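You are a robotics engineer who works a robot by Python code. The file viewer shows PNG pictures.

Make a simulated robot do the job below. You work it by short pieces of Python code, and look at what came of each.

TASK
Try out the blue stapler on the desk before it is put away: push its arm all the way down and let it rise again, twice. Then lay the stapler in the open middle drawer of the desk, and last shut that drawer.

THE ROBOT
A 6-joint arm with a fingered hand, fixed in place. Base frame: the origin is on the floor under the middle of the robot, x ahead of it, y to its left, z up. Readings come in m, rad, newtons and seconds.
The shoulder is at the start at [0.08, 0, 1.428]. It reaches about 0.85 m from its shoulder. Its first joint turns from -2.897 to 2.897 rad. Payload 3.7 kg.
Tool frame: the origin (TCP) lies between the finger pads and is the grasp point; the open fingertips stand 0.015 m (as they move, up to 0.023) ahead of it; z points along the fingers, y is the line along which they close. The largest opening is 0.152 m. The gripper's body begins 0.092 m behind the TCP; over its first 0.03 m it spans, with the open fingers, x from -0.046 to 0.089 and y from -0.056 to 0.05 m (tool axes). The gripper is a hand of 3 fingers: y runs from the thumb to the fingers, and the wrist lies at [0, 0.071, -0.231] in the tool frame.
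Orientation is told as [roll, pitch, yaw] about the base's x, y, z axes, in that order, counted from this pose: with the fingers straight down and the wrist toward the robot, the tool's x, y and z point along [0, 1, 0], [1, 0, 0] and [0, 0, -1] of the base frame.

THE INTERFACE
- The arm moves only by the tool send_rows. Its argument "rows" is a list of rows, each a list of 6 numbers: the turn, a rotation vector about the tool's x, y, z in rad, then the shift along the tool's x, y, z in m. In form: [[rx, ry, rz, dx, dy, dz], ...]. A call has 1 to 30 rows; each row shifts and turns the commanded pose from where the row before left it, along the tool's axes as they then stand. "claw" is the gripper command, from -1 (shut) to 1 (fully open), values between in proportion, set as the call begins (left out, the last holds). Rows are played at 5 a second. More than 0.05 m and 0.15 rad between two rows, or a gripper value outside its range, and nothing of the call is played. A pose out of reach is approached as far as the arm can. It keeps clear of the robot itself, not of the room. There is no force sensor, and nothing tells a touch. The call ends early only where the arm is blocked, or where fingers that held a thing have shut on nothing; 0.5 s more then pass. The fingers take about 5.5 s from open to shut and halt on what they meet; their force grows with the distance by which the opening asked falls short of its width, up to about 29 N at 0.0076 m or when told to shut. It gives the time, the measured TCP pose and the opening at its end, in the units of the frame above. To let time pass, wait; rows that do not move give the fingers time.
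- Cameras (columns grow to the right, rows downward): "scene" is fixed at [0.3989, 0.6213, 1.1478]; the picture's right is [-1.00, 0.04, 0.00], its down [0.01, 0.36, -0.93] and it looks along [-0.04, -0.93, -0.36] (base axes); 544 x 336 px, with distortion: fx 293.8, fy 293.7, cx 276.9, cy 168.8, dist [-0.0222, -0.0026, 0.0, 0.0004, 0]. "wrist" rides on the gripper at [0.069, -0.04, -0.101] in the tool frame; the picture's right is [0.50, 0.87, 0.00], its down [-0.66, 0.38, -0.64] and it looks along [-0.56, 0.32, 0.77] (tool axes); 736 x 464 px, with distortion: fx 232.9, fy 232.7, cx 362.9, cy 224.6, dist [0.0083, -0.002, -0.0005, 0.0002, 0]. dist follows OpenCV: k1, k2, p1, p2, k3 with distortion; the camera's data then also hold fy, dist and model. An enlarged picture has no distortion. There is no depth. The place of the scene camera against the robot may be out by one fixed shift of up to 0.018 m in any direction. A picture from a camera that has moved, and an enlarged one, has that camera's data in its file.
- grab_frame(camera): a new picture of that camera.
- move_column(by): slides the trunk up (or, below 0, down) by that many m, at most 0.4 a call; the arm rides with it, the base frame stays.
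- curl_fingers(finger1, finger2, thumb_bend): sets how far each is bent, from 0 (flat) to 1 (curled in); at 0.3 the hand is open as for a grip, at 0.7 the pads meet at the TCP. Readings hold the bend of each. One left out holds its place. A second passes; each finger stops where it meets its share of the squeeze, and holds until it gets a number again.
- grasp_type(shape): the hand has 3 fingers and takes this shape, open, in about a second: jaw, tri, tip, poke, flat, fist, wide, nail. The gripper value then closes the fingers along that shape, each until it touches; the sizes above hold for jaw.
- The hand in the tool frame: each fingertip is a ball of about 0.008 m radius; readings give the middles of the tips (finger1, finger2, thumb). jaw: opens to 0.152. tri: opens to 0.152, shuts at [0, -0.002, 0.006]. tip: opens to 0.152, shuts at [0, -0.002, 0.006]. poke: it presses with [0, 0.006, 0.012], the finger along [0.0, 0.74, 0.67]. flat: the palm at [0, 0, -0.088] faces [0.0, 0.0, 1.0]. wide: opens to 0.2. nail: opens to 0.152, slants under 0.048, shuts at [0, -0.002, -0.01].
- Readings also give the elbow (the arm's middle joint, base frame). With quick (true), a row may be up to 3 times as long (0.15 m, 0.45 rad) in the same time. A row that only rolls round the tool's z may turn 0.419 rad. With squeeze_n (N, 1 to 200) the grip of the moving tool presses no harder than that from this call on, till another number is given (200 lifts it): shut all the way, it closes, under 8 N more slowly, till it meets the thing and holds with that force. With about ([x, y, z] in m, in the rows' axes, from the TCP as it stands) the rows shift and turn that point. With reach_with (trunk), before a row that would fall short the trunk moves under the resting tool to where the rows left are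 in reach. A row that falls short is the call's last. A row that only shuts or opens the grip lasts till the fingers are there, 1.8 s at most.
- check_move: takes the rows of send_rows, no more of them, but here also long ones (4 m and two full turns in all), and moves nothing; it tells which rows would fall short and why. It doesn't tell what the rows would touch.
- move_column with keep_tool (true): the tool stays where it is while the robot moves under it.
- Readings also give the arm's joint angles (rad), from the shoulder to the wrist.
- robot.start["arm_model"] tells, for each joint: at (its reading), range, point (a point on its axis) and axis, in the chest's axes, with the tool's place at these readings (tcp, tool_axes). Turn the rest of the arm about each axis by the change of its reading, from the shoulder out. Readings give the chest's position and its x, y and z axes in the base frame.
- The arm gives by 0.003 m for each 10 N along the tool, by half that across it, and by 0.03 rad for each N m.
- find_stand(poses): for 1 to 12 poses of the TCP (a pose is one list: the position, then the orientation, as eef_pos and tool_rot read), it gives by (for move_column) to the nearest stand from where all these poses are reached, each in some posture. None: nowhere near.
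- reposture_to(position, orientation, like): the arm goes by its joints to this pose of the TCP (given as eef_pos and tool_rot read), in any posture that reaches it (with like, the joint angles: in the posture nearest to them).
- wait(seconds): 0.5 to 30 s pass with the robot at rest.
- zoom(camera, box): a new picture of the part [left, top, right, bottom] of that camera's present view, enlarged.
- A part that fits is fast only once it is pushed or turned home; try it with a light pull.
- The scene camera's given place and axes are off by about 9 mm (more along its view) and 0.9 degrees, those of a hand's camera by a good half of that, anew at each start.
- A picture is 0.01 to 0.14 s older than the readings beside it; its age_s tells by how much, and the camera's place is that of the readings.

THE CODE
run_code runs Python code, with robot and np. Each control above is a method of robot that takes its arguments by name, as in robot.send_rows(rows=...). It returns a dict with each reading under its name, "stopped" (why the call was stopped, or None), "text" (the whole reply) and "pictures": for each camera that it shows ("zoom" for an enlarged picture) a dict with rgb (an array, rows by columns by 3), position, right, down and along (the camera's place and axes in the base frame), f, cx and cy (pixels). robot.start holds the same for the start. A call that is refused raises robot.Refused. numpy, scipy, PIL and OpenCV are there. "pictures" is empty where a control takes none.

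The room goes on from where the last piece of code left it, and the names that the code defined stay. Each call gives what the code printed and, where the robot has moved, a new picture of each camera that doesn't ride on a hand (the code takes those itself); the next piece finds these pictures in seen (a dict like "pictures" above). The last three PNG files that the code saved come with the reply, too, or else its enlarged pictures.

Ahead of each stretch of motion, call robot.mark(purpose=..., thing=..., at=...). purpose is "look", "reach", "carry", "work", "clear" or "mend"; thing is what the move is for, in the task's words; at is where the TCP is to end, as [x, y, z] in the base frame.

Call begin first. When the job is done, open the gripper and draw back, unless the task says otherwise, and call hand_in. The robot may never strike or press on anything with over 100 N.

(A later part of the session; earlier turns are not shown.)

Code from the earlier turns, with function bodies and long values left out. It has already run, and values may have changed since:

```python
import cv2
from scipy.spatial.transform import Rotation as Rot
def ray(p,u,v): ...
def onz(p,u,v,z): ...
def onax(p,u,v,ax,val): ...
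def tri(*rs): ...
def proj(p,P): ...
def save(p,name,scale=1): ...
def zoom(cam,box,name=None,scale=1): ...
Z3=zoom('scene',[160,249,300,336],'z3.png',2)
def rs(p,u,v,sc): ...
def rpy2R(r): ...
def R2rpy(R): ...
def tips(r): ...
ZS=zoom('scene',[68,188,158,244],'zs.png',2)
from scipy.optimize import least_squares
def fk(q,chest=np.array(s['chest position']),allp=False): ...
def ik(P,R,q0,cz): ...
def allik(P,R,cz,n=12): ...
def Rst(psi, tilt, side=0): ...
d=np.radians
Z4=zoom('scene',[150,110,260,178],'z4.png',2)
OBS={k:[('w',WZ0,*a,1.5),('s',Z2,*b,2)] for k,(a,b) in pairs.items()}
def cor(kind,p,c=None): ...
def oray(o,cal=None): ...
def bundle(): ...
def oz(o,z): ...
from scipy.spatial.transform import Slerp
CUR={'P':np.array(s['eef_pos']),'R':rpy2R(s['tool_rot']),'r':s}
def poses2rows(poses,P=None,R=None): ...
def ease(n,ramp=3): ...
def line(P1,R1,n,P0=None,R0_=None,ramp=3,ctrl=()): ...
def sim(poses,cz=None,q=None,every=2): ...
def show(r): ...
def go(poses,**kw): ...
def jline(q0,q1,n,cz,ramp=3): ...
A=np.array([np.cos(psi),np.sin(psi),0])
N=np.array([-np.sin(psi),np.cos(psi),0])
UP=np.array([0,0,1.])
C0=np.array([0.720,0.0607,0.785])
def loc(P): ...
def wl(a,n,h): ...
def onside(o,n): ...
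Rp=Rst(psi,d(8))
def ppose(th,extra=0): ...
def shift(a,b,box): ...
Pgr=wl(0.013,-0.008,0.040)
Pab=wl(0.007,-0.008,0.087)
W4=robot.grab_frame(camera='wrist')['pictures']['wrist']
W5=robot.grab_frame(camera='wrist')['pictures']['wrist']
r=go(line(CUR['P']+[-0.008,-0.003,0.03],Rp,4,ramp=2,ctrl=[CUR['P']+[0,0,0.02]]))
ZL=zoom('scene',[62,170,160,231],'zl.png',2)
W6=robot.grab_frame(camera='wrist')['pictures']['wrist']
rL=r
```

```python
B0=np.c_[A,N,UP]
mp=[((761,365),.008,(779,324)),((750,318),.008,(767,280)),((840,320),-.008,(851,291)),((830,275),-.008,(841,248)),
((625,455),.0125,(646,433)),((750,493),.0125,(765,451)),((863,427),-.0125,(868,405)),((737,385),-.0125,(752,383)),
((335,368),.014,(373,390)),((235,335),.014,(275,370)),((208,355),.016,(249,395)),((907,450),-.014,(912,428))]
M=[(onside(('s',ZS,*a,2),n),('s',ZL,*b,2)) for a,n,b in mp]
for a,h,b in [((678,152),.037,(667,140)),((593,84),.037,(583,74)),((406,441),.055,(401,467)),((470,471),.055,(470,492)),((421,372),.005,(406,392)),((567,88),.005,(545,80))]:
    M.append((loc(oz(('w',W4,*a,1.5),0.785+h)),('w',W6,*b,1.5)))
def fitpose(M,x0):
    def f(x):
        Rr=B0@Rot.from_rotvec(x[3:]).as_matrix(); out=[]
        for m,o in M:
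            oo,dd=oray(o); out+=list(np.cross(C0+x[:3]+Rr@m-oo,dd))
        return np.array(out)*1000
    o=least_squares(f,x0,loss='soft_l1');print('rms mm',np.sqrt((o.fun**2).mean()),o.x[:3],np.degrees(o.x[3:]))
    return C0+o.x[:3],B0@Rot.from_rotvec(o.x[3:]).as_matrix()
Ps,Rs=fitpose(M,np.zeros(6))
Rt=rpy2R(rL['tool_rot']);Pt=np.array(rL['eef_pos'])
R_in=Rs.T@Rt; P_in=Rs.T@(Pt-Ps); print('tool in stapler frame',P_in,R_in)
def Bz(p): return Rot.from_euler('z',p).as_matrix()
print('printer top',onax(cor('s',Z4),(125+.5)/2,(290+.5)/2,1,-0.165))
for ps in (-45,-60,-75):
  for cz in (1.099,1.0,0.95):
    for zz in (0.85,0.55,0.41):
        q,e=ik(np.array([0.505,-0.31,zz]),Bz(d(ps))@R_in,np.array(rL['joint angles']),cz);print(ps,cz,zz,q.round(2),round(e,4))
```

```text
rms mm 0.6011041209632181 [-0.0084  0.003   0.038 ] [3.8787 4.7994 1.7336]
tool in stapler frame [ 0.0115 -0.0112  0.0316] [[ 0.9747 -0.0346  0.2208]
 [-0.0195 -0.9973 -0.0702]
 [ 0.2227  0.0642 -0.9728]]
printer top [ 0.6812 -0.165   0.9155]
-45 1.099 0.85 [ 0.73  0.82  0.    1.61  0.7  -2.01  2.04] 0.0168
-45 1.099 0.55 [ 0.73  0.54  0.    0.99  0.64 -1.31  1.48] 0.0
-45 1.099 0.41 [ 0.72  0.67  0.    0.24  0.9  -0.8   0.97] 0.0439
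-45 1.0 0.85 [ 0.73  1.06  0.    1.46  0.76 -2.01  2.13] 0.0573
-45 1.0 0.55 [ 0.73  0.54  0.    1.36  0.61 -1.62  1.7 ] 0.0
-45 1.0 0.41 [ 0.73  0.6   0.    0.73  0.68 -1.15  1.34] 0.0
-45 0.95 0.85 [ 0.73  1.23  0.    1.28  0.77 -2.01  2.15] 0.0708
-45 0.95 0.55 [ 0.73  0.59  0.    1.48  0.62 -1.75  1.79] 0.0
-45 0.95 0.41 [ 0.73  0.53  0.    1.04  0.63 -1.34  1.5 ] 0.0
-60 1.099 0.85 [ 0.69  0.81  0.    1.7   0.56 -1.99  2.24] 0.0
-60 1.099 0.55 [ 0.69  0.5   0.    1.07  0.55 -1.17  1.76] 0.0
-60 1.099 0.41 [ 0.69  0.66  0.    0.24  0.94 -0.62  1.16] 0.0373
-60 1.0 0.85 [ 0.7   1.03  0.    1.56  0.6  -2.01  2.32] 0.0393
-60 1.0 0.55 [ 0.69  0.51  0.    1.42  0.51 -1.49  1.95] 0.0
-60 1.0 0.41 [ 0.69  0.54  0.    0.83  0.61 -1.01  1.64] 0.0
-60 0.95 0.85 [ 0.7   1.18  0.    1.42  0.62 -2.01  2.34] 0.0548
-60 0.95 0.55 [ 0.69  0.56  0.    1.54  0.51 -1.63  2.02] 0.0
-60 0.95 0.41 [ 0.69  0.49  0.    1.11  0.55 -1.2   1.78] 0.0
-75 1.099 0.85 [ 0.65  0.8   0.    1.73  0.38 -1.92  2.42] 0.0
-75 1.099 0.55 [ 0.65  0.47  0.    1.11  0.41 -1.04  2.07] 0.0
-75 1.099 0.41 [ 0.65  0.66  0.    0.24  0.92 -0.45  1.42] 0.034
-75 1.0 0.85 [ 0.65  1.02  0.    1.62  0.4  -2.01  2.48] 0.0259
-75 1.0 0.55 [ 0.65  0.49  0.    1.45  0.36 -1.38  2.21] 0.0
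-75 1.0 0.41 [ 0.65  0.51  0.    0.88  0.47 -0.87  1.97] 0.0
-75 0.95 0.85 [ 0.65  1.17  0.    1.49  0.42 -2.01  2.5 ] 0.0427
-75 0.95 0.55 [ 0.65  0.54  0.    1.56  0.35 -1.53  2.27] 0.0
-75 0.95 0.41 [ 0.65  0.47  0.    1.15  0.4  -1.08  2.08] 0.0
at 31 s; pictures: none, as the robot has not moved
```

```python
BOX={'desk':([0.630,-0.57,0.748],[1.3,0.9,0.785]),'printer':([0.678,-0.55,0.785],[1.05,-0.16,0.925]),'ped':([0.678,-0.55,0],[1.2,-0.06,0.75]),
'tophandle':([0.642,-0.42,0.62],[0.68,-0.19,0.635]),'front':([0.368,-0.523,0.346],[0.40,-0.077,0.526]),'sideL':([0.39,-0.105,0.36],[0.68,-0.087,0.488]),'sideR':([0.39,-0.515,0.36],[0.68,-0.50,0.488])}
def bd(p,b): return np.linalg.norm(np.maximum(0,np.maximum(np.array(b[0])-p,p-np.array(b[1]))))
HAND={'cam':((0.075,-0.043,-0.108),0.028),'palm':((0,0,-0.115),0.06),'wrist1':((0,0.03,-0.18),0.045),'wrist':((0,0.071,-0.231),0.06),
'k1':((0.05,0.03,-0.035),0.015),'k2':((-0.05,0.03,-0.035),0.015),'k3':((0,-0.06,-0.035),0.015)}
ST={'st%d'%i:(R_in.T@(np.array(c)-P_in),0.002) for i,c in enumerate([(a,n,h) for a in(-.062,.01,.085) for n in(-.02,.02) for h in(0,.055)])}
def clear(poses,parts,cz=None,q=None,boxes=BOX):
    q=np.array(CUR['r']['joint angles']) if q is None else q; cz=CUR['r']['chest position'][2] if cz is None else cz
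    for i,(p,R) in enumerate(poses):
        q,e=ik(p,R,q,cz);pts=fk(q,np.array([0.001,0,cz]),True)[2]
        S={k:(p+R@np.array(c),rr) for k,(c,rr) in parts.items()}
        S['elbow']=(pts[3],0.07);S['fore']=((pts[3]+pts[5])/2,0.055)
        m=min((bd(c,b)-rr,k,bn) for k,(c,rr) in S.items() for bn,b in boxes.items())
        print(i,p.round(3),q.round(2),'e %.4f'%e,'clr %.3f %s %s'%m)
Rd=Bz(d(-70))@R_in
P1=np.array([0.51,-0.30,0.55])
n=22
pos=[p for p,_ in line(P1,Rd,n,ctrl=[(0.56,-0.08,0.88),(0.505,-0.30,0.88),(0.505,-0.30,0.75)])]
sl=Slerp([0,1],Rot.from_matrix([Rp,Rd])); tt=np.r_[ease(12,2),np.ones(n-12)]
pc=[(p,sl(min(t,1)).as_matrix()) for p,t in zip(pos,tt)]
clear(pc,{**HAND,**ST})
rows=np.array(poses2rows(pc));print(np.linalg.norm(rows[:,:3],axis=1).max(),np.linalg.norm(rows[:,3:],axis=1))
print(robot.check_move(rows=rows.tolist())['text'])
```

```text
0 [0.71  0.037 0.857] [ 0.02  1.14  0.    0.94  0.57 -1.63  2.11] e 0.0000 clr 0.032 st8 desk
1 [0.69  0.019 0.86 ] [ 0.04  1.06  0.    1.14  0.54 -1.71  2.21] e 0.0000 clr 0.035 st8 desk
2 [ 0.663 -0.009  0.863] [ 0.08  0.98  0.    1.35  0.53 -1.8   2.29] e 0.0000 clr 0.039 st8 desk
3 [ 0.638 -0.039  0.865] [ 0.13  0.92  0.    1.5   0.52 -1.88  2.35] e 0.0000 clr 0.042 st8 desk
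4 [ 0.616 -0.068  0.866] [ 0.19  0.88  0.    1.61  0.5  -1.93  2.39] e 0.0000 clr 0.035 st9 printer
5 [ 0.597 -0.098  0.865] [ 0.24  0.85  0.    1.69  0.49 -1.97  2.42] e 0.0000 clr 0.029 st11 printer
6 [ 0.58  -0.127  0.861] [ 0.3   0.82  0.    1.75  0.47 -1.99  2.43] e 0.0000 clr 0.025 st11 printer
7 [ 0.565 -0.154  0.856] [ 0.35  0.79  0.    1.79  0.45 -1.99  2.44] e 0.0000 clr 0.036 st10 desk
8 [ 0.552 -0.179  0.848] [ 0.4   0.76  0.    1.81  0.42 -1.98  2.45] e 0.0000 clr 0.031 st10 desk
9 [ 0.541 -0.203  0.838] [ 0.44  0.73  0.    1.82  0.39 -1.95  2.45] e 0.0000 clr 0.033 st10 desk
10 [ 0.533 -0.223  0.825] [ 0.47  0.7   0.    1.82  0.35 -1.91  2.45] e 0.0000 clr 0.040 st10 desk
11 [ 0.525 -0.242  0.81 ] [ 0.51  0.67  0.    1.8   0.34 -1.87  2.43] e 0.0000 clr 0.048 st10 desk
12 [ 0.52  -0.257  0.792] [ 0.55  0.64  0.    1.78  0.36 -1.82  2.39] e 0.0000 clr 0.050 k3 desk
13 [ 0.515 -0.27   0.771] [ 0.58  0.61  0.    1.74  0.37 -1.77  2.34] e 0.0000 clr 0.045 k3 desk
14 [ 0.512 -0.281  0.747] [ 0.6   0.58  0.    1.7   0.38 -1.7   2.3 ] e 0.0000 clr 0.046 k3 desk
15 [ 0.51  -0.288  0.721] [ 0.62  0.55  0.    1.64  0.38 -1.63  2.26] e 0.0000 clr 0.048 k3 desk
16 [ 0.509 -0.294  0.692] [ 0.63  0.52  0.    1.58  0.39 -1.54  2.21] e 0.0000 clr 0.035 cam desk
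17 [ 0.508 -0.297  0.66 ] [ 0.64  0.49  0.    1.5   0.4  -1.45  2.16] e 0.0000 clr 0.030 cam desk
18 [ 0.509 -0.299  0.626] [ 0.64  0.47  0.    1.4   0.41 -1.34  2.11] e 0.0000 clr 0.030 cam desk
19 [ 0.509 -0.3    0.589] [ 0.64  0.46  0.    1.27  0.42 -1.22  2.06] e 0.0000 clr 0.042 cam desk
20 [ 0.51  -0.3    0.563] [ 0.64  0.46  0.    1.17  0.44 -1.13  2.01] e 0.0000 clr 0.056 cam tophandle
21 [ 0.51 -0.3   0.55] [ 0.64  0.47  0.    1.11  0.45 -1.08  1.99] e 0.0000 clr 0.049 cam tophandle
0.07804801133257835 [0.0136 0.027  0.0396 0.0385 0.037  0.0353 0.0334 0.0314 0.0294 0.0276
 0.0261 0.025  0.0246 0.025  0.026  0.0276 0.0296 0.0319 0.0343 0.0367
 0.0257 0.0132]
every row is in reach
fingertips at the last pose, as now bent (base frame): [[0.504, -0.324, 0.548], [0.5, -0.292, 0.542], [0.534, -0.292, 0.54]]
at 31 s; pictures: scene
```

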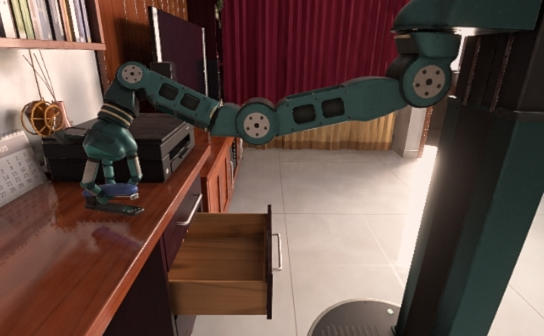

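```python
P1=np.array([0.505,-0.30,0.53])
n=24
pos=[p for p,_ in line(P1,Rd,n,ctrl=[(0.55,-0.07,0.88),(0.50,-0.30,0.88),(0.495,-0.30,0.75)])]
tt=np.r_[ease(12,2),np.ones(n-12)]
pc=[(p,sl(min(t,1)).as_matrix()@Rot.from_rotvec([0,d(4)*np.sin(np.pi*min(1,(i+1)/16))**2,0]).as_matrix()) for i,(p,t) in enumerate(zip(pos,tt))]
clear(pc,{**HAND,**ST})
c=robot.check_move(rows=poses2rows(pc))['text'];print(c)
if c.startswith('every row'):
    robot.mark(purpose='carry',thing='blue stapler',at=[0.505,-0.30,0.40])
    r=go(pc)
    ZD=zoom('scene',[160,185,300,272],'zd.png',2)
    W7=robot.grab_frame(camera='wrist')['pictures']['wrist'];save(W7,'w7.png',1.5)
```

```text
0 [0.711 0.038 0.856] [ 0.02  1.14  0.    0.95  0.57 -1.63  2.11] e 0.0000 clr 0.032 st8 desk
1 [0.691 0.023 0.859] [ 0.03  1.05  0.    1.15  0.53 -1.7   2.21] e 0.0000 clr 0.035 st8 desk
2 [ 0.664 -0.001  0.863] [ 0.06  0.97  0.    1.37  0.51 -1.79  2.29] e 0.0000 clr 0.040 st8 desk
3 [ 0.64  -0.027  0.865] [ 0.1   0.91  0.    1.53  0.48 -1.86  2.35] e 0.0000 clr 0.044 st8 desk
4 [ 0.619 -0.054  0.866] [ 0.14  0.86  0.    1.66  0.45 -1.91  2.39] e 0.0000 clr 0.046 st8 desk
5 [ 0.6   -0.08   0.865] [ 0.18  0.82  0.    1.75  0.42 -1.95  2.41] e 0.0000 clr 0.037 st8 printer
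6 [ 0.582 -0.107  0.863] [ 0.23  0.79  0.    1.82  0.4  -1.97  2.43] e 0.0000 clr 0.027 st10 printer
7 [ 0.568 -0.133  0.86 ] [ 0.28  0.76  0.    1.87  0.37 -1.99  2.44] e 0.0000 clr 0.039 st10 printer
8 [ 0.554 -0.157  0.854] [ 0.32  0.73  0.    1.89  0.34 -1.98  2.45] e 0.0000 clr 0.040 st10 desk
9 [ 0.543 -0.18   0.846] [ 0.37  0.71  0.    1.9   0.31 -1.97  2.46] e 0.0000 clr 0.039 st10 desk
10 [ 0.533 -0.202  0.836] [ 0.41  0.69  0.    1.9   0.29 -1.94  2.47] e 0.0000 clr 0.043 st10 desk
11 [ 0.525 -0.221  0.824] [ 0.45  0.67  0.    1.88  0.29 -1.91  2.46] e 0.0000 clr 0.049 st10 desk
12 [ 0.519 -0.238  0.81 ] [ 0.5   0.65  0.    1.86  0.32 -1.88  2.43] e 0.0000 clr 0.055 st10 desk
13 [ 0.513 -0.253  0.793] [ 0.54  0.62  0.    1.82  0.35 -1.84  2.39] e 0.0000 clr 0.056 k3 desk
14 [ 0.509 -0.266  0.773] [ 0.58  0.6   0.    1.78  0.37 -1.79  2.35] e 0.0000 clr 0.052 k3 desk
15 [ 0.506 -0.276  0.752] [ 0.6   0.57  0.    1.74  0.38 -1.73  2.31] e 0.0000 clr 0.053 k3 desk
16 [ 0.503 -0.285  0.727] [ 0.62  0.54  0.    1.69  0.39 -1.66  2.27] e 0.0000 clr 0.055 k3 desk
17 [ 0.502 -0.291  0.701] [ 0.63  0.51  0.    1.63  0.39 -1.58  2.22] e 0.0000 clr 0.045 cam desk
18 [ 0.501 -0.295  0.671] [ 0.64  0.48  0.    1.56  0.4  -1.5   2.18] e 0.0000 clr 0.037 cam desk
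19 [ 0.502 -0.298  0.64 ] [ 0.65  0.46  0.    1.47  0.41 -1.4   2.13] e 0.0000 clr 0.037 cam desk
20 [ 0.502 -0.299  0.605] [ 0.65  0.45  0.    1.36  0.42 -1.29  2.08] e 0.0000 clr 0.041 cam desk
21 [ 0.503 -0.3    0.569] [ 0.65  0.45  0.    1.22  0.44 -1.16  2.02] e 0.0000 clr 0.059 cam desk
22 [ 0.504 -0.3    0.543] [ 0.65  0.46  0.    1.11  0.46 -1.07  1.97] e 0.0000 clr 0.051 cam tophandle
23 [ 0.505 -0.3    0.53 ] [ 0.65  0.47  0.    1.04  0.48 -1.01  1.94] e 0.0000 clr 0.047 cam tophandle
every row is in reach
fingertips at the last pose, as now bent (base frame): [[0.499, -0.324, 0.528], [0.495, -0.292, 0.522], [0.529, -0.292, 0.52]]
{'stopped': None, 'time': 36.5, 'eef_pos': [0.5033, -0.298, 0.5272], 'tool_rot': [0.225, -0.062, -2.832], 'finger_gap': 0.0369, 'bend': [0.62, 0.7, 0.59], 'fingertips': [[0.0216, 0.0131, 0.0044], [-0.01, 0.0066, 0.003], [-0.0001, -0.026, 0.0045]], 'joint angles': [0.644, 0.463, 0.0, 1.04, 0.475, -1.005, 1.946], 'chest position': [0.0009, 0.0001, 1.0992]}
  meas-cmd [-0.0017  0.002  -0.0028] [ 0.0007 -0.0021 -0.0048]
at 37 s; pictures: scene, zd.png, w7.png
```

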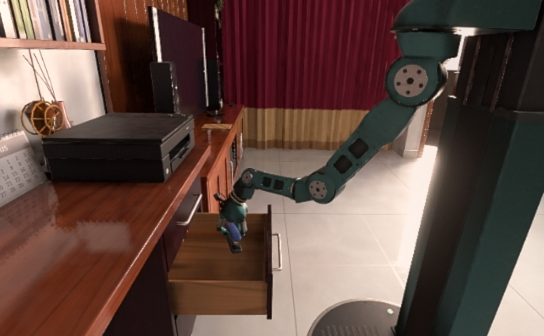

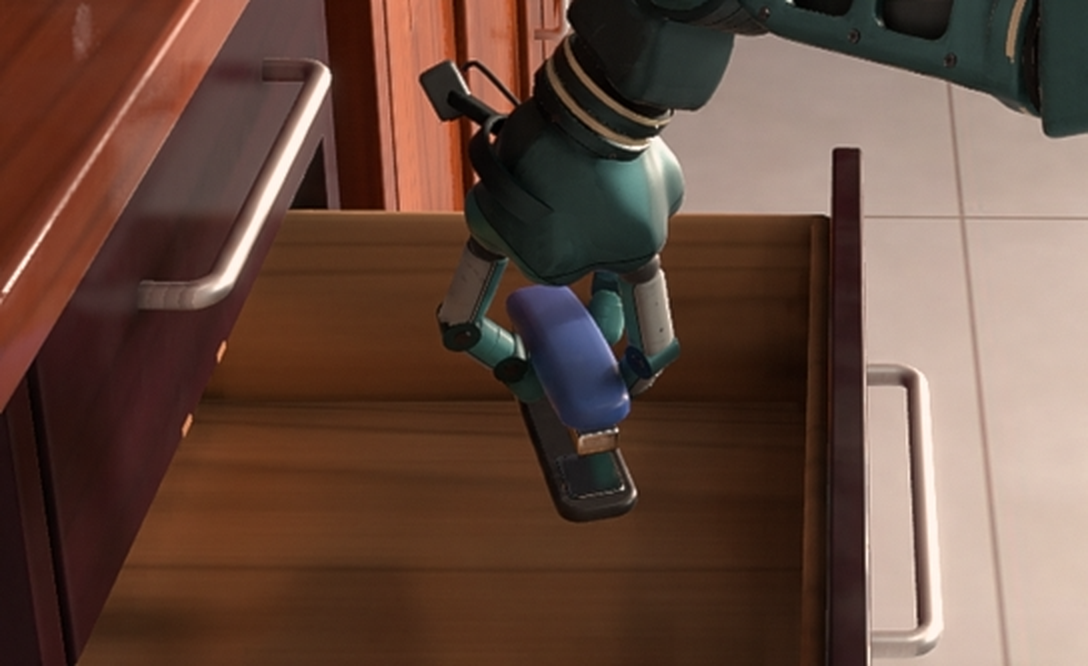

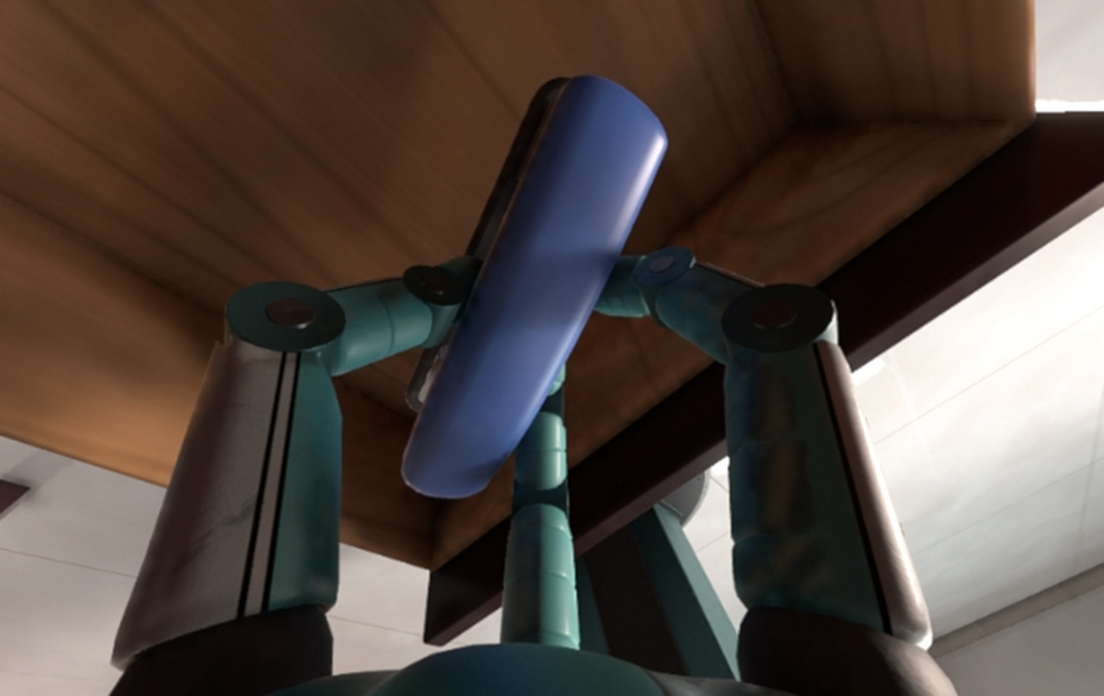

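```python
print(tri(*[oray(o) for o in OBS['floor far front']+[('w',W7,792,129,1.5)]]))
print(tri(*[oray(o) for o in OBS['side far top at front']+[('w',W7,1037,112,1.5)]]))
print('near top',tri(oray(('w',W7,430,570,1.5)),oray(('s',Z3,822,241,2))))
clear([(CUR['P']+[0,0,-0.13],Rd)],HAND,cz=0.98)
r=robot.move_column(by=-0.115);show(r);CUR['r']=r;CUR['P']=CUR['P']+[0,0,-0.115]
ZD=zoom('scene',[175,225,285,293],'zd.png',2)
W8=robot.grab_frame(camera='wrist')['pictures']['wrist'];save(W8,'w8.png',1.5)
```

```text
(array([ 0.4004, -0.4996,  0.3679]), [0.0006, 0.0018, 0.0002, 0.0023])
(array([ 0.3895, -0.5149,  0.4858]), [0.0011, 0.0011, 0.0002, 0.0016, 0.0025])
near top (array([ 0.3922, -0.0909,  0.489 ]), [0.0031, 0.0031])
0 [ 0.505 -0.3    0.4  ] [ 0.65  0.48  0.    0.98  0.49 -0.97  1.91] e 0.0000 clr 0.044 palm front
{'stopped': None, 'time': 38.5, 'eef_pos': [0.5029, -0.2982, 0.4137], 'tool_rot': [0.225, -0.062, -2.832], 'finger_gap': 0.0372, 'bend': [0.62, 0.7, 0.59], 'fingertips': [[0.0216, 0.0131, 0.0044], [-0.01, 0.0066, 0.003], [-0.0001, -0.026, 0.0045]], 'joint angles': [0.644, 0.464, 0.0, 1.045, 0.473, -1.011, 1.948], 'chest position': [0.0009, -0.0002, 0.9831]}
at 39 s; pictures: scene, zd.png, w8.png
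```

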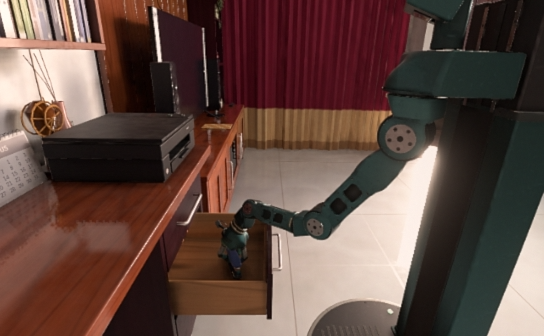

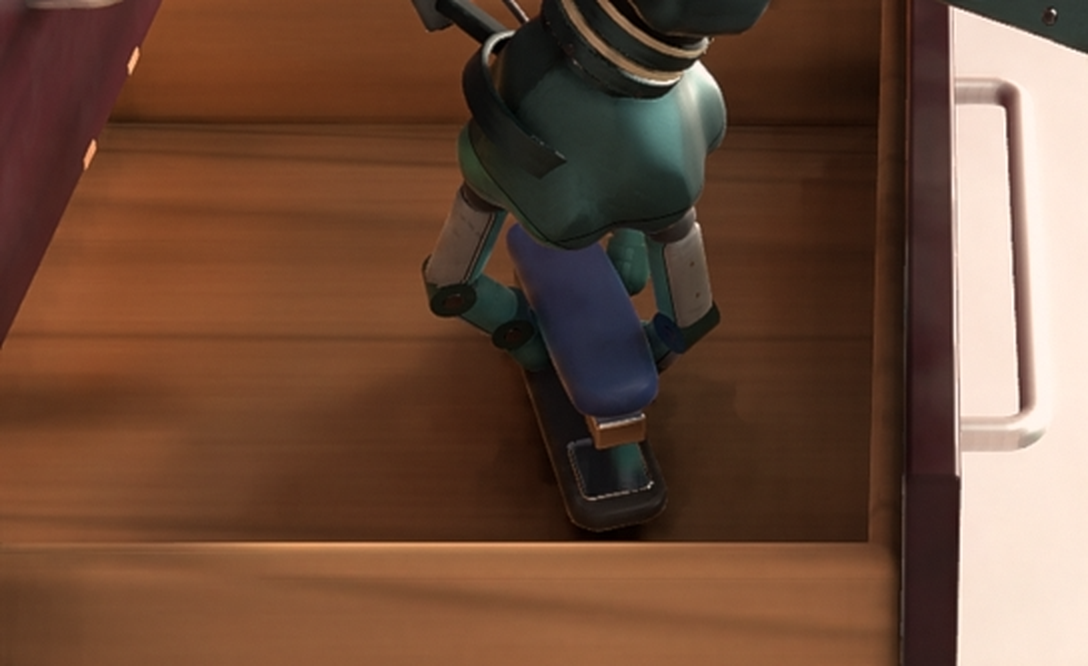

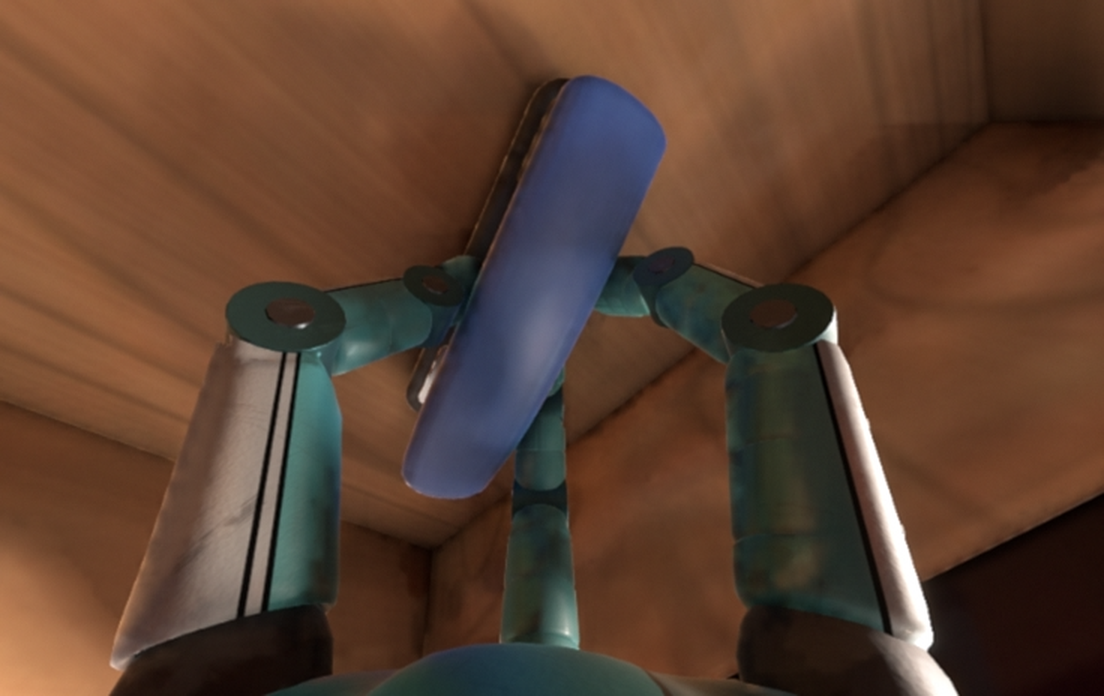

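```python
print(tri(oray(('w',W7,792,129,1.5)),oray(('w',W8,989,121,1.5))), onax(cor('w',W8),989/1.5,121/1.5,1,-0.5))
r=go(line(CUR['P']+[0,0,-0.015],Rd,4,ramp=2))
W9=robot.grab_frame(camera='wrist')['pictures']['wrist'];save(W9,'w9.png',1.5)
ZD2=zoom('scene',[175,225,285,293],'zd2.png',2)
print('base',shift(ZD,ZD2,(560,430,680,535)),'hand',shift(ZD,ZD2,(420,100,730,340)))
```

```text
(array([ 0.4051, -0.4954,  0.3718]), [0.0015, 0.0015]) [ 0.4029 -0.5     0.3687]
{'stopped': None, 'time': 39.8, 'eef_pos': [0.5023, -0.2988, 0.3972], 'tool_rot': [0.226, -0.061, -2.83], 'finger_gap': 0.0372, 'bend': [0.62, 0.7, 0.59], 'fingertips': [[0.0216, 0.0131, 0.0044], [-0.01, 0.0066, 0.003], [-0.0001, -0.026, 0.0045]], 'joint angles': [0.644, 0.475, 0.0, 0.969, 0.494, -0.951, 1.909], 'chest position': [0.001, -0.0001, 0.9831]}
  meas-cmd [-0.0027  0.0012 -0.0028] [ 0.     -0.0033 -0.0027]
base [-5.2221  2.0197] hand [ 1.7657 17.4457]
at 40 s; pictures: scene, w9.png, zd2.png
```

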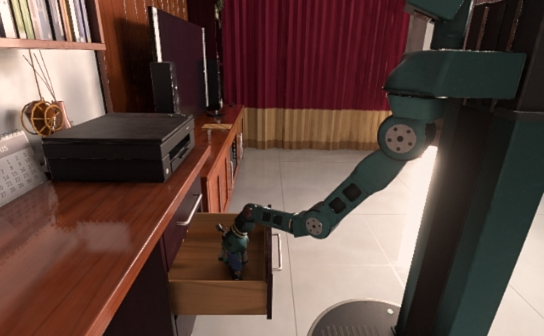

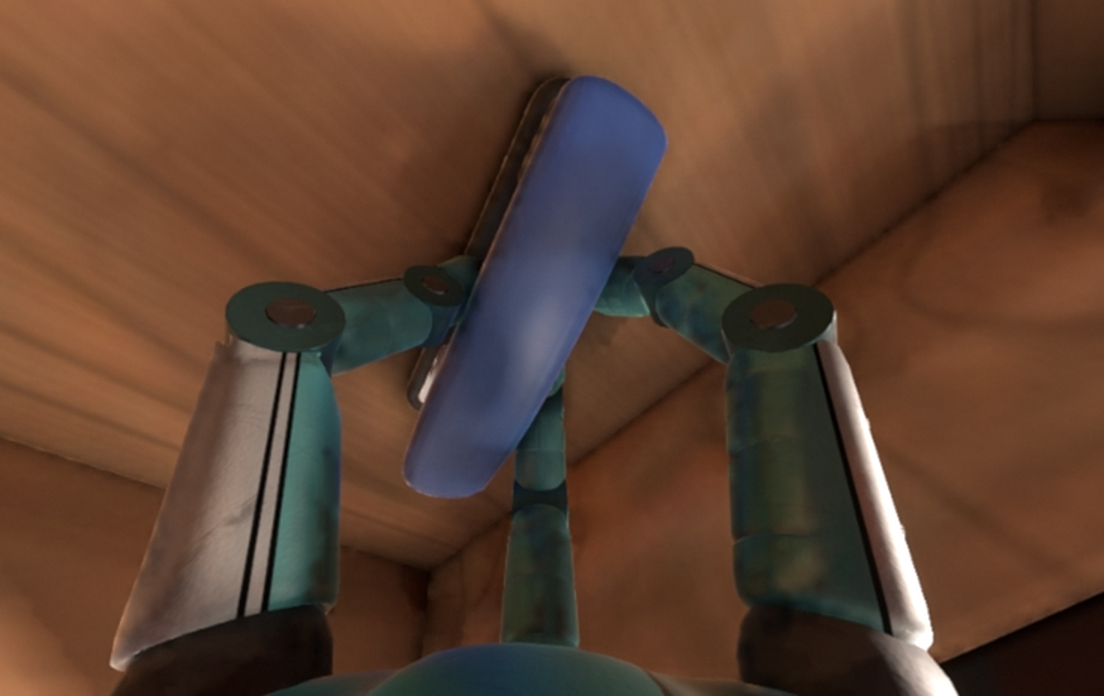

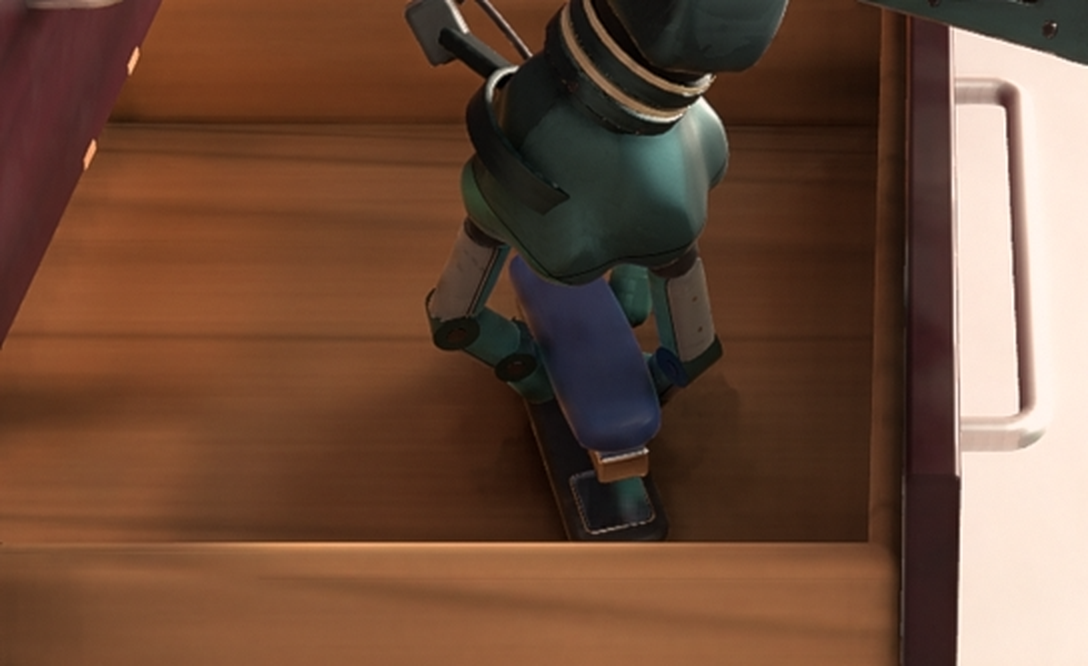

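```python
from scipy.ndimage import map_coordinates, gaussian_filter
def projN(p,P):
    q=P-np.array(p['position']);z_=q@p['along'];x=q@p['right']/z_;y=q@p['down']/z_
    if p.get('dist') is not None:
        k=p['dist'];r2=x*x+y*y;s_=1+k[0]*r2+k[1]*r2*r2
        x,y=x*s_+2*k[2]*x*y+k[3]*(r2+2*x*x),y*s_+k[2]*(r2+2*y*y)+2*k[3]*x*y
    return p['f']*x+p['cx'],p.get('fy',p['f'])*y+p['cy']
def gray(p): return np.log(p['rgb'].astype(float).mean(2)+5)
def sweep(a,b,box,zs):
    a=cor('w',a);b=cor('w',b);us,vs=np.meshgrid(np.arange(box[0],box[2]),np.arange(box[1],box[3]))
    K=np.array([[a['f'],0,a['cx']],[0,a['fy'],a['cy']],[0,0,1]])
    xy=cv2.undistortPoints(np.c_[us.ravel(),vs.ravel()].astype(float)[:,None],K,np.array(a['dist']))[:,0]
    D=xy[:,:1]*a['right']+xy[:,1:]*a['down']+a['along']
    hp=lambda x: gaussian_filter(x,1.5)-gaussian_filter(x,7)
    ga=hp(gray(a)[vs,us]);gb=gray(b);out=[]
    for z_ in zs:
        P=a['position']+D*((z_-a['position'][2])/D[:,2:]);u,v=projN(b,P)
        g2=hp(map_coordinates(gb,[v,u],order=1).reshape(us.shape));out.append(np.corrcoef(ga.ravel(),g2.ravel())[0,1])
    i=np.argmax(out);return round(zs[i],4),round(out[i],2)
zs=np.arange(0.34,0.39,0.0005)
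for box in [(20,10,200,150),(150,10,290,160),(480,20,600,110)]:
    print(box,sweep(W9,W7,box,zs),sweep(W8,W7,box,zs),sweep(W9,W8,box,zs))
def sh2(a,b,box): return shift(a,b,[int(v/1.5*2) for v in box])
print(sh2(W8,W9,(560,65,680,190)),sh2(W8,W9,(395,420,500,510)))
```

```text
(20, 10, 200, 150) (np.float64(0.368), np.float64(0.82)) (np.float64(0.369), np.float64(0.88)) (np.float64(0.3615), np.float64(0.89))
(150, 10, 290, 160) (np.float64(0.3685), np.float64(0.53)) (np.float64(0.3695), np.float64(0.59)) (np.float64(0.3555), np.float64(0.62))
(480, 20, 600, 110) (np.float64(0.3835), np.float64(0.26)) (np.float64(0.385), np.float64(0.19)) (np.float64(0.382), np.float64(0.92))
[ 0.4931 -0.8843] [ 0.4508 -0.1068]
at 40 s; pictures: none, as the robot has not moved
```

```python
robot.mark(purpose='clear',thing='blue stapler',at=[0.503,-0.299,0.395])
Pn=CUR['P']+[0,0,-0.002]
r=go([(Pn,Rd)]*9,claw=0.18)
W10=robot.grab_frame(camera='wrist')['pictures']['wrist'];save(W10,'w10.png',1.5)
ZD3=zoom('scene',[175,225,285,293],'zd3.png',2)
print(tips(r))
```

```text
{'stopped': None, 'time': 41.8, 'eef_pos': [0.5037, -0.2974, 0.3957], 'tool_rot': [0.226, -0.061, -2.833], 'finger_gap': 0.0896, 'bend': [0.46, 0.47, 0.46], 'fingertips': [[0.0463, 0.0273, 0.0069], [-0.046, 0.0253, 0.0065], [0.0006, -0.0529, 0.0056]], 'joint angles': [0.644, 0.478, 0.0, 0.949, 0.499, -0.939, 1.901], 'chest position': [0.0008, -0.0001, 0.9831]}
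  meas-cmd [-0.0013  0.0026 -0.0023] [ 0.     -0.0033 -0.0057]
[[ 0.4921 -0.3501  0.401 ]
 [ 0.4655 -0.2641  0.3806]
 [ 0.5543 -0.2832  0.3872]]
at 42 s; pictures: scene, w10.png, zd3.png
```

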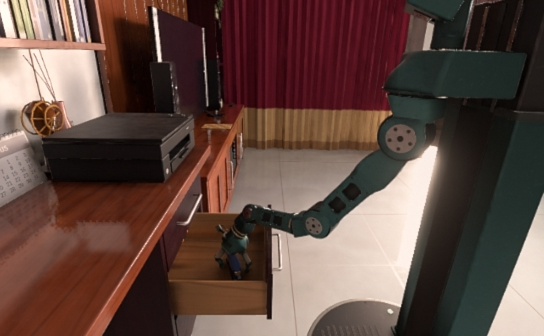

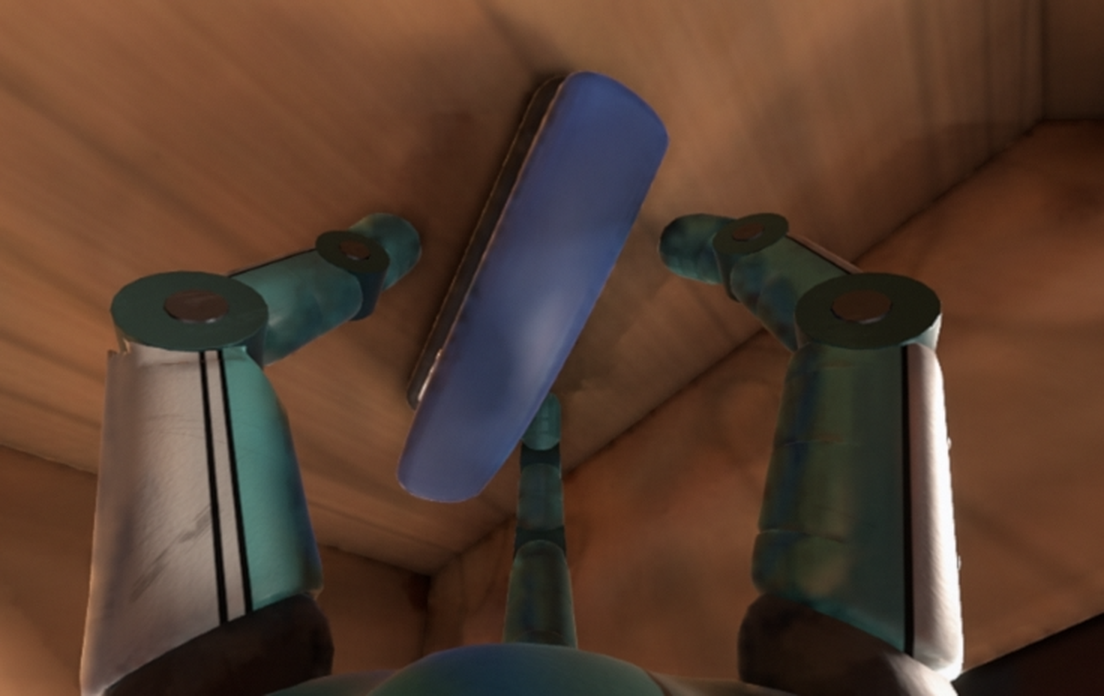

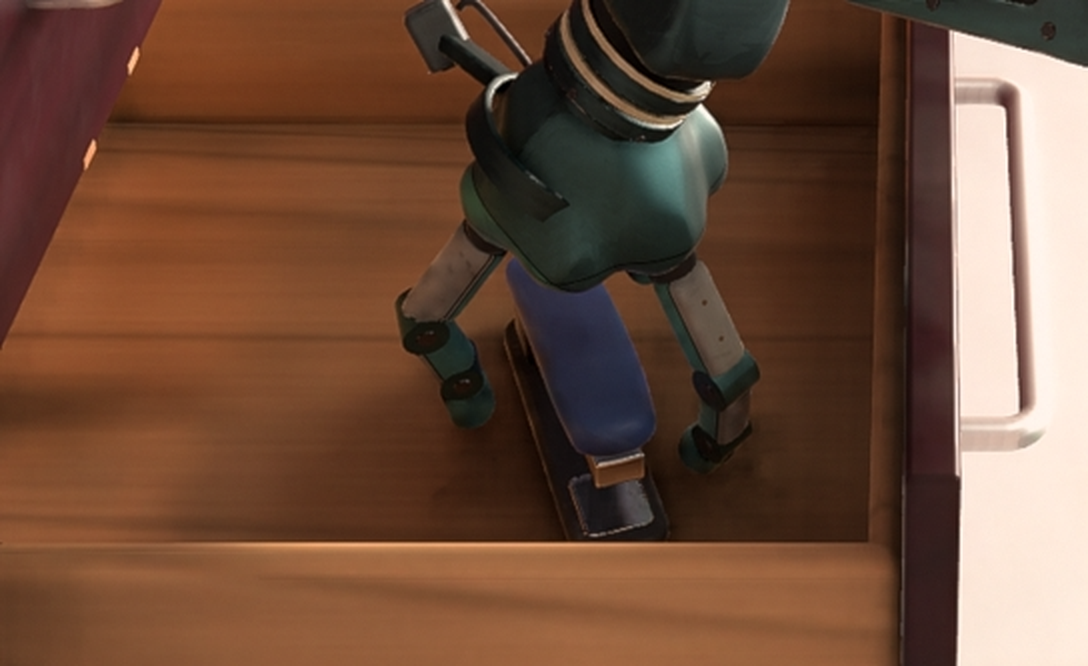

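```python
def fing(rr,zz): return [(rr*np.cos(a_),rr*np.sin(a_),zz) for a_ in d([30,150,270])]
HC={'cam':((0.075,-0.043,-0.108),0.028),'palm':((0,0,-0.115),0.055),'wrist1':((0,0.03,-0.18),0.045),'wrist':((0,0.071,-0.231),0.06)}
FC={}
for nm,(rr,zz,ra) in {'tip':(.008,.006,.009),'j3':(.024,-.005,.010),'j2':(.043,-.032,.013)}.items():
    for i,c_ in enumerate(fing(rr,zz)): FC[nm+str(i)]=(c_,ra)
def Rpush(ps,th,hd): return Bz(d(hd))@Rot.from_euler('y',-d(th)).as_matrix()@Rst(d(ps),0)
qn=np.array(r['joint angles']);res=[]
for ps in (-60,-75,-90,-105,-120):
  for th in (50,60,70):
    for hd in (0,-15,-30):
        R=Rpush(ps,th,hd)
        ext,kk=max(((R@np.array(c_))[0]+ra,k) for k,(c_,ra) in FC.items())
        Pa=np.array([0.369-ext-0.03,-0.30,0.492]);Pb=np.array([0.678-ext,-0.30,0.492])
        qa,ea=ik(Pa,R,qn,0.983);qb,eb=ik(Pb,R,qa,0.983)
        cl=min(bd(Pb+R@np.array(c_),BOX[b])-ra for c_,ra in HC.values() for b in('tophandle','desk','ped'))
        if ea<1e-3 and eb<1e-3 and cl>0.02: print(ps,th,hd,kk,'clr %.3f rot %.0f'%(cl,np.degrees(Rot.from_matrix(R@Rd.T).magnitude())),qa.round(2),qb.round(2))
```

```text
-60 60 -30 j32 clr 0.028 rot 59 [ 1.48 -0.2   0.    1.57  1.73 -1.31  0.88] [ 0.54  0.52  0.    0.57  2.57 -0.66  0.06]
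-75 50 -30 j32 clr 0.028 rot 58 [ 1.4  -0.25  0.    1.74  1.6  -1.04  1.29] [ 0.5   0.47  0.    0.83  2.63 -0.3   0.29]
-90 50 -15 j32 clr 0.034 rot 61 [ 1.48 -0.15  0.    1.65  1.6  -1.22  1.49] [ 0.59  0.51  0.    0.74  2.33 -0.46  0.76]
-105 50 0 j32 clr 0.036 rot 64 [ 1.51 -0.04  0.    1.54  1.57 -1.34  1.7 ] [ 0.67  0.63  0.    0.52  2.19 -0.63  1.04]
-105 50 -15 j32 clr 0.032 rot 71 [ 1.44 -0.2   0.    1.7   1.6  -1.01  1.7 ] [ 0.54  0.49  0.    0.77  2.75 -0.31  0.57]
-105 50 -30 j32 clr 0.023 rot 80 [ 1.24 -0.32  0.    1.79  1.7  -0.55  1.61] [0.41 0.51 0.   0.75 0.78 0.4  2.6 ]
-120 50 0 j32 clr 0.035 rot 73 [ 1.49 -0.09  0.    1.61  1.52 -1.16  1.94] [ 0.63  0.56  0.    0.67  2.28 -0.4   1.19]
-120 50 -30 j31 clr 0.025 rot 92 [ 1.16 -0.35  0.    1.83  1.62 -0.31  1.89] [0.37 0.52 0.   0.75 1.16 0.52 2.46]
at 42 s; pictures: none, as the robot has not moved
```

```python
Rq=Rpush(-105,55,0)
for k,(c_,ra) in FC.items(): print(k,(Rq@np.array(c_)).round(4),round((Rq@np.array(c_))[0]+ra,4))
Pu=CUR['P']+[-0.002,0,0.085]
p1=[(CUR['P']+(Pu-CUR['P'])*t,Rd) for t in (0.12,0.36,0.68,1)]
Pa=np.array([0.338,-0.285,0.492])
n=18
pos=[p for p,_ in line(Pa,Rq,n,P0=Pu,R0_=Rd,ramp=2,ctrl=[(0.50,-0.31,0.62),(0.36,-0.32,0.66),(0.27,-0.30,0.58)])]
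sl=Slerp([0,1],Rot.from_matrix([Rd,Rq]));tt=np.r_[0,0,ease(13,2),np.ones(3)]
p2=[(p,sl(min(t,1)).as_matrix()) for p,t in zip(pos,tt)]
Pb=np.array([0.675,-0.285,0.492])
p3=line(Pb,Rq,18,P0=Pa,R0_=Rq)
clear(p1+p2,{**HC,**FC})
print(robot.check_move(rows=poses2rows(p1+p2+p3[2::3]))['text'])
clear(p3[2::3],HC,q=ik(Pa,Rq,qn,0.983)[0],boxes={k:BOX[k] for k in('tophandle','desk','ped')})
```

```text
tip0 [ 0.0017 -0.0057 -0.0081] 0.0107
tip1 [ 0.0037  0.0077 -0.0051] 0.0127
tip2 [ 0.0093 -0.0021  0.0029] 0.0183
j30 [-0.0138 -0.017  -0.011 ] -0.0038
j31 [-0.0077  0.0232 -0.0022] 0.0023
j32 [ 0.0092 -0.0062  0.0219] 0.0192
j20 [-0.0437 -0.0304 -0.0066] -0.0307
j21 [-0.0326  0.0415  0.0092] -0.0196
j22 [-0.0024 -0.0111  0.0524] 0.0106
0 [ 0.505 -0.3    0.408] [ 0.65  0.47  0.    1.01  0.48 -0.99  1.93] e 0.0000 clr 0.049 palm front
1 [ 0.504 -0.3    0.429] [ 0.65  0.46  0.    1.12  0.46 -1.07  1.97] e 0.0000 clr 0.049 palm front
2 [ 0.504 -0.3    0.456] [ 0.65  0.45  0.    1.24  0.44 -1.17  2.03] e 0.0000 clr 0.056 palm front
3 [ 0.503 -0.3    0.483] [ 0.65  0.45  0.    1.34  0.42 -1.26  2.07] e 0.0000 clr 0.050 cam tophandle
4 [ 0.502 -0.301  0.499] [ 0.65  0.45  0.    1.39  0.42 -1.32  2.09] e 0.0000 clr 0.049 cam tophandle
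5 [ 0.496 -0.303  0.527] [ 0.66  0.46  0.    1.49  0.41 -1.42  2.12] e 0.0000 clr 0.055 cam tophandle
6 [ 0.486 -0.306  0.551] [ 0.7   0.44  0.    1.6   0.46 -1.49  2.15] e 0.0000 clr 0.059 j21 front
7 [ 0.472 -0.307  0.571] [ 0.77  0.41  0.    1.71  0.54 -1.52  2.19] e 0.0000 clr 0.061 j31 front
8 [ 0.456 -0.309  0.586] [ 0.84  0.37  0.    1.81  0.63 -1.54  2.22] e 0.0000 clr 0.061 j31 front
9 [ 0.438 -0.31   0.598] [ 0.92  0.33  0.    1.89  0.73 -1.54  2.25] e 0.0000 clr 0.064 tip1 front
10 [ 0.418 -0.31   0.605] [ 1.    0.28  0.    1.95  0.83 -1.53  2.26] e 0.0000 clr 0.064 tip1 front
11 [ 0.399 -0.31   0.609] [ 1.09  0.23  0.    1.99  0.94 -1.5   2.26] e 0.0000 clr 0.066 tip1 front
12 [ 0.38  -0.309  0.608] [ 1.18  0.17  0.    2.01  1.04 -1.48  2.23] e 0.0000 clr 0.066 tip1 front
13 [ 0.362 -0.308  0.605] [ 1.27  0.12  0.    2.01  1.15 -1.45  2.19] e 0.0000 clr 0.063 tip1 front
14 [ 0.347 -0.306  0.597] [ 1.35  0.06  0.    1.98  1.26 -1.43  2.14] e 0.0000 clr 0.058 tip0 front
15 [ 0.334 -0.304  0.587] [ 1.42  0.02  0.    1.93  1.37 -1.41  2.07] e 0.0000 clr 0.054 tip0 front
16 [ 0.324 -0.301  0.574] [ 1.48 -0.02  0.    1.86  1.47 -1.39  1.99] e 0.0000 clr 0.050 tip0 front
17 [ 0.318 -0.298  0.559] [ 1.53 -0.05  0.    1.77  1.57 -1.38  1.9 ] e 0.0000 clr 0.045 tip2 front
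18 [ 0.317 -0.294  0.541] [ 1.54 -0.07  0.    1.69  1.63 -1.37  1.82] e 0.0000 clr 0.036 tip2 front
19 [ 0.321 -0.29   0.522] [ 1.53 -0.07  0.    1.62  1.65 -1.36  1.74] e 0.0000 clr 0.029 tip2 front
20 [ 0.331 -0.287  0.502] [ 1.49 -0.07  0.    1.54  1.67 -1.33  1.66] e 0.0000 clr 0.018 j32 front
21 [ 0.338 -0.285  0.492] [ 1.46 -0.06  0.    1.49  1.68 -1.31  1.62] e 0.0000 clr 0.011 j32 front
would fall short: row 28 (row 28: the arm is stretched; short by 0.01 m and 0.0 rad; the last pose is in reach with the trunk moved by -0.1 m; with reach_with the robot looks for a place from which the rows are in reach)
fingertips at the last pose, as now bent (base frame): [[0.657, -0.321, 0.455], [0.672, -0.232, 0.475], [0.708, -0.298, 0.528]]
0 [ 0.38  -0.285  0.492] [ 1.31 -0.04  0.    1.47  1.71 -1.16  1.6 ] e 0.0000 clr 0.306 palm tophandle
1 [ 0.443 -0.285  0.492] [ 1.1   0.03  0.    1.39  1.77 -0.96  1.55] e 0.0000 clr 0.244 palm tophandle
2 [ 0.507 -0.285  0.492] [ 0.93  0.13  0.    1.26  1.85 -0.8   1.46] e 0.0000 clr 0.183 palm tophandle
3 [ 0.57  -0.285  0.492] [ 0.79  0.27  0.    1.06  1.99 -0.69  1.31] e 0.0000 clr 0.123 palm tophandle
4 [ 0.633 -0.285  0.492] [ 0.69  0.48  0.    0.72  2.22 -0.67  1.05] e 0.0000 clr 0.066 palm tophandle
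5 [ 0.675 -0.285  0.492] [ 0.62  0.73  0.    0.24  2.48 -0.79  0.74] e 0.0059 clr 0.032 palm tophandle
at 42 s; pictures: scene
```

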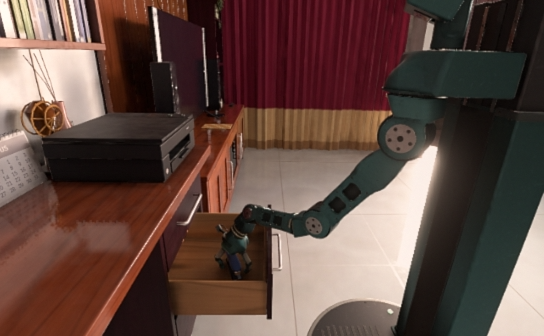

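```python
Pa=np.array([0.332,-0.295,0.570])
n=15
pos=[p for p,_ in line(Pa,Rq,n,P0=Pu,R0_=Rd,ramp=2,ctrl=[(0.50,-0.305,0.59),(0.39,-0.305,0.61)])]
tt=np.r_[0,0,ease(13,2)]
p2=[(p,sl(min(t,1)).as_matrix()) for p,t in zip(pos,tt)]
clear(p1+p2,{**HC,**FC})
p3=line(np.array([0.67,-0.295,0.49]),Rq,18,P0=Pa+[0,0,-0.08],R0_=Rq)
clear(p3[::3]+p3[-1:],HC,cz=0.903,q=ik(Pa,Rq,qn,0.983)[0],boxes={k:BOX[k] for k in('tophandle','desk','ped')})
c=robot.check_move(rows=poses2rows(p1+p2))['text'];print(c)
if c.startswith('every row'):
    robot.mark(purpose='clear',thing='blue stapler',at=Pu.tolist())
    r=go(p1)
    W11=robot.grab_frame(camera='wrist')['pictures']['wrist'];save(W11,'w11.png',1.5)
    if r['stopped'] is None:
        robot.mark(purpose='reach',thing='middle drawer',at=[0.35,-0.295,0.49])
        r=go(p2,claw=-1,squeeze_n=200)
    W12=robot.grab_frame(camera='wrist')['pictures']['wrist'];save(W12,'w12.png',1.5)
    ZD4=zoom('scene',[160,200,340,310],'zd4.png',2)
```

```text
0 [ 0.505 -0.3    0.408] [ 0.65  0.47  0.    1.01  0.48 -0.99  1.93] e 0.0000 clr 0.049 palm front
1 [ 0.504 -0.3    0.429] [ 0.65  0.46  0.    1.12  0.46 -1.07  1.97] e 0.0000 clr 0.049 palm front
2 [ 0.504 -0.3    0.456] [ 0.65  0.45  0.    1.24  0.44 -1.17  2.03] e 0.0000 clr 0.056 palm front
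3 [ 0.503 -0.3    0.483] [ 0.65  0.45  0.    1.34  0.42 -1.26  2.07] e 0.0000 clr 0.050 cam tophandle
4 [ 0.502 -0.301  0.494] [ 0.65  0.45  0.    1.37  0.42 -1.3   2.08] e 0.0000 clr 0.049 cam tophandle
5 [ 0.499 -0.301  0.514] [ 0.66  0.45  0.    1.45  0.41 -1.37  2.11] e 0.0000 clr 0.052 cam tophandle
6 [ 0.492 -0.302  0.532] [ 0.69  0.44  0.    1.54  0.45 -1.42  2.14] e 0.0000 clr 0.053 j21 front
7 [ 0.483 -0.303  0.547] [ 0.74  0.4   0.    1.63  0.53 -1.43  2.17] e 0.0000 clr 0.053 j21 front
8 [ 0.472 -0.303  0.56 ] [ 0.8   0.36  0.    1.72  0.62 -1.43  2.19] e 0.0000 clr 0.054 j21 front
9 [ 0.46  -0.303  0.57 ] [ 0.86  0.32  0.    1.79  0.7  -1.43  2.21] e 0.0000 clr 0.052 j31 front
10 [ 0.446 -0.303  0.578] [ 0.93  0.27  0.    1.85  0.79 -1.41  2.22] e 0.0000 clr 0.049 j31 front
11 [ 0.431 -0.303  0.584] [ 1.    0.22  0.    1.9   0.89 -1.38  2.22] e 0.0000 clr 0.048 j31 front
12 [ 0.415 -0.302  0.588] [ 1.08  0.17  0.    1.93  0.99 -1.36  2.21] e 0.0000 clr 0.047 tip1 front
13 [ 0.399 -0.302  0.589] [ 1.15  0.12  0.    1.94  1.1  -1.33  2.18] e 0.0000 clr 0.047 tip1 front
14 [ 0.383 -0.301  0.588] [ 1.23  0.07  0.    1.94  1.21 -1.31  2.14] e 0.0000 clr 0.046 tip0 front
15 [ 0.367 -0.299  0.586] [ 1.31  0.02  0.    1.92  1.32 -1.3   2.09] e 0.0000 clr 0.043 tip0 front
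16 [ 0.352 -0.298  0.581] [ 1.39 -0.02  0.    1.88  1.44 -1.3   2.03] e 0.0000 clr 0.040 tip0 front
17 [ 0.338 -0.296  0.574] [ 1.46 -0.05  0.    1.83  1.55 -1.31  1.96] e 0.0000 clr 0.040 tip0 front
18 [ 0.332 -0.295  0.57 ] [ 1.49 -0.07  0.    1.79  1.6  -1.31  1.93] e 0.0000 clr 0.041 tip0 front
0 [ 0.339 -0.295  0.49 ] [ 1.46 -0.06  0.    1.79  1.6  -1.29  1.93] e 0.0000 clr 0.347 palm tophandle
1 [ 0.395 -0.295  0.49 ] [ 1.27 -0.03  0.    1.75  1.57 -1.1   1.92] e 0.0000 clr 0.292 palm tophandle
2 [ 0.459 -0.295  0.49 ] [ 1.07  0.04  0.    1.67  1.55 -0.9   1.91] e 0.0000 clr 0.230 palm tophandle
3 [ 0.522 -0.295  0.49 ] [ 0.91  0.15  0.    1.54  1.55 -0.74  1.88] e 0.0000 clr 0.168 palm tophandle
4 [ 0.586 -0.295  0.49 ] [ 0.78  0.28  0.    1.36  1.6  -0.61  1.8 ] e 0.0000 clr 0.109 palm tophandle
5 [ 0.649 -0.295  0.49 ] [ 0.68  0.44  0.    1.1   1.76 -0.52  1.6 ] e 0.0000 clr 0.053 palm tophandle
6 [ 0.67  -0.295  0.49 ] [ 0.65  0.51  0.    0.99  1.86 -0.51  1.5 ] e 0.0000 clr 0.037 palm tophandle
every row is in reach
fingertips at the last pose, as now bent (base frame): [[0.314, -0.33, 0.532], [0.328, -0.242, 0.552], [0.365, -0.307, 0.605]]
{'stopped': None, 'time': 43.7, 'eef_pos': [0.5017, -0.2981, 0.4795], 'tool_rot': [0.224, -0.061, -2.833], 'finger_gap': 0.0896, 'bend': [0.46, 0.47, 0.46], 'fingertips': [[0.0463, 0.0273, 0.0069], [-0.046, 0.0253, 0.0065], [0.0006, -0.0529, 0.0056]], 'joint angles': [0.648, 0.442, 0.0, 1.335, 0.421, -1.253, 2.072], 'chest position': [0.0008, -0.0001, 0.9831]}
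  meas-cmd [-0.0013  0.0019 -0.0035] [ 0.0019 -0.0027 -0.0058]
{'stopped': None, 'time': 47.2, 'eef_pos': [0.3298, -0.2937, 0.5674], 'tool_rot': [-0.357, 0.918, 2.7], 'finger_gap': 0.0, 'bend': [0.69, 0.69, 0.7], 'fingertips': [[0.0081, 0.0053, 0.0075], [-0.0098, 0.0058, 0.0071], [0.0, -0.0066, 0.0063]], 'joint angles': [1.491, -0.07, 0.0, 1.784, 1.611, -1.314, 1.913], 'chest position': [0.0008, -0.0001, 0.9831]}
  meas-cmd [-0.0022  0.0013 -0.0026] [-0.0006 -0.0054 -0.0022]
at 47 s; pictures: scene, w11.png, w12.png, zd4.png
```

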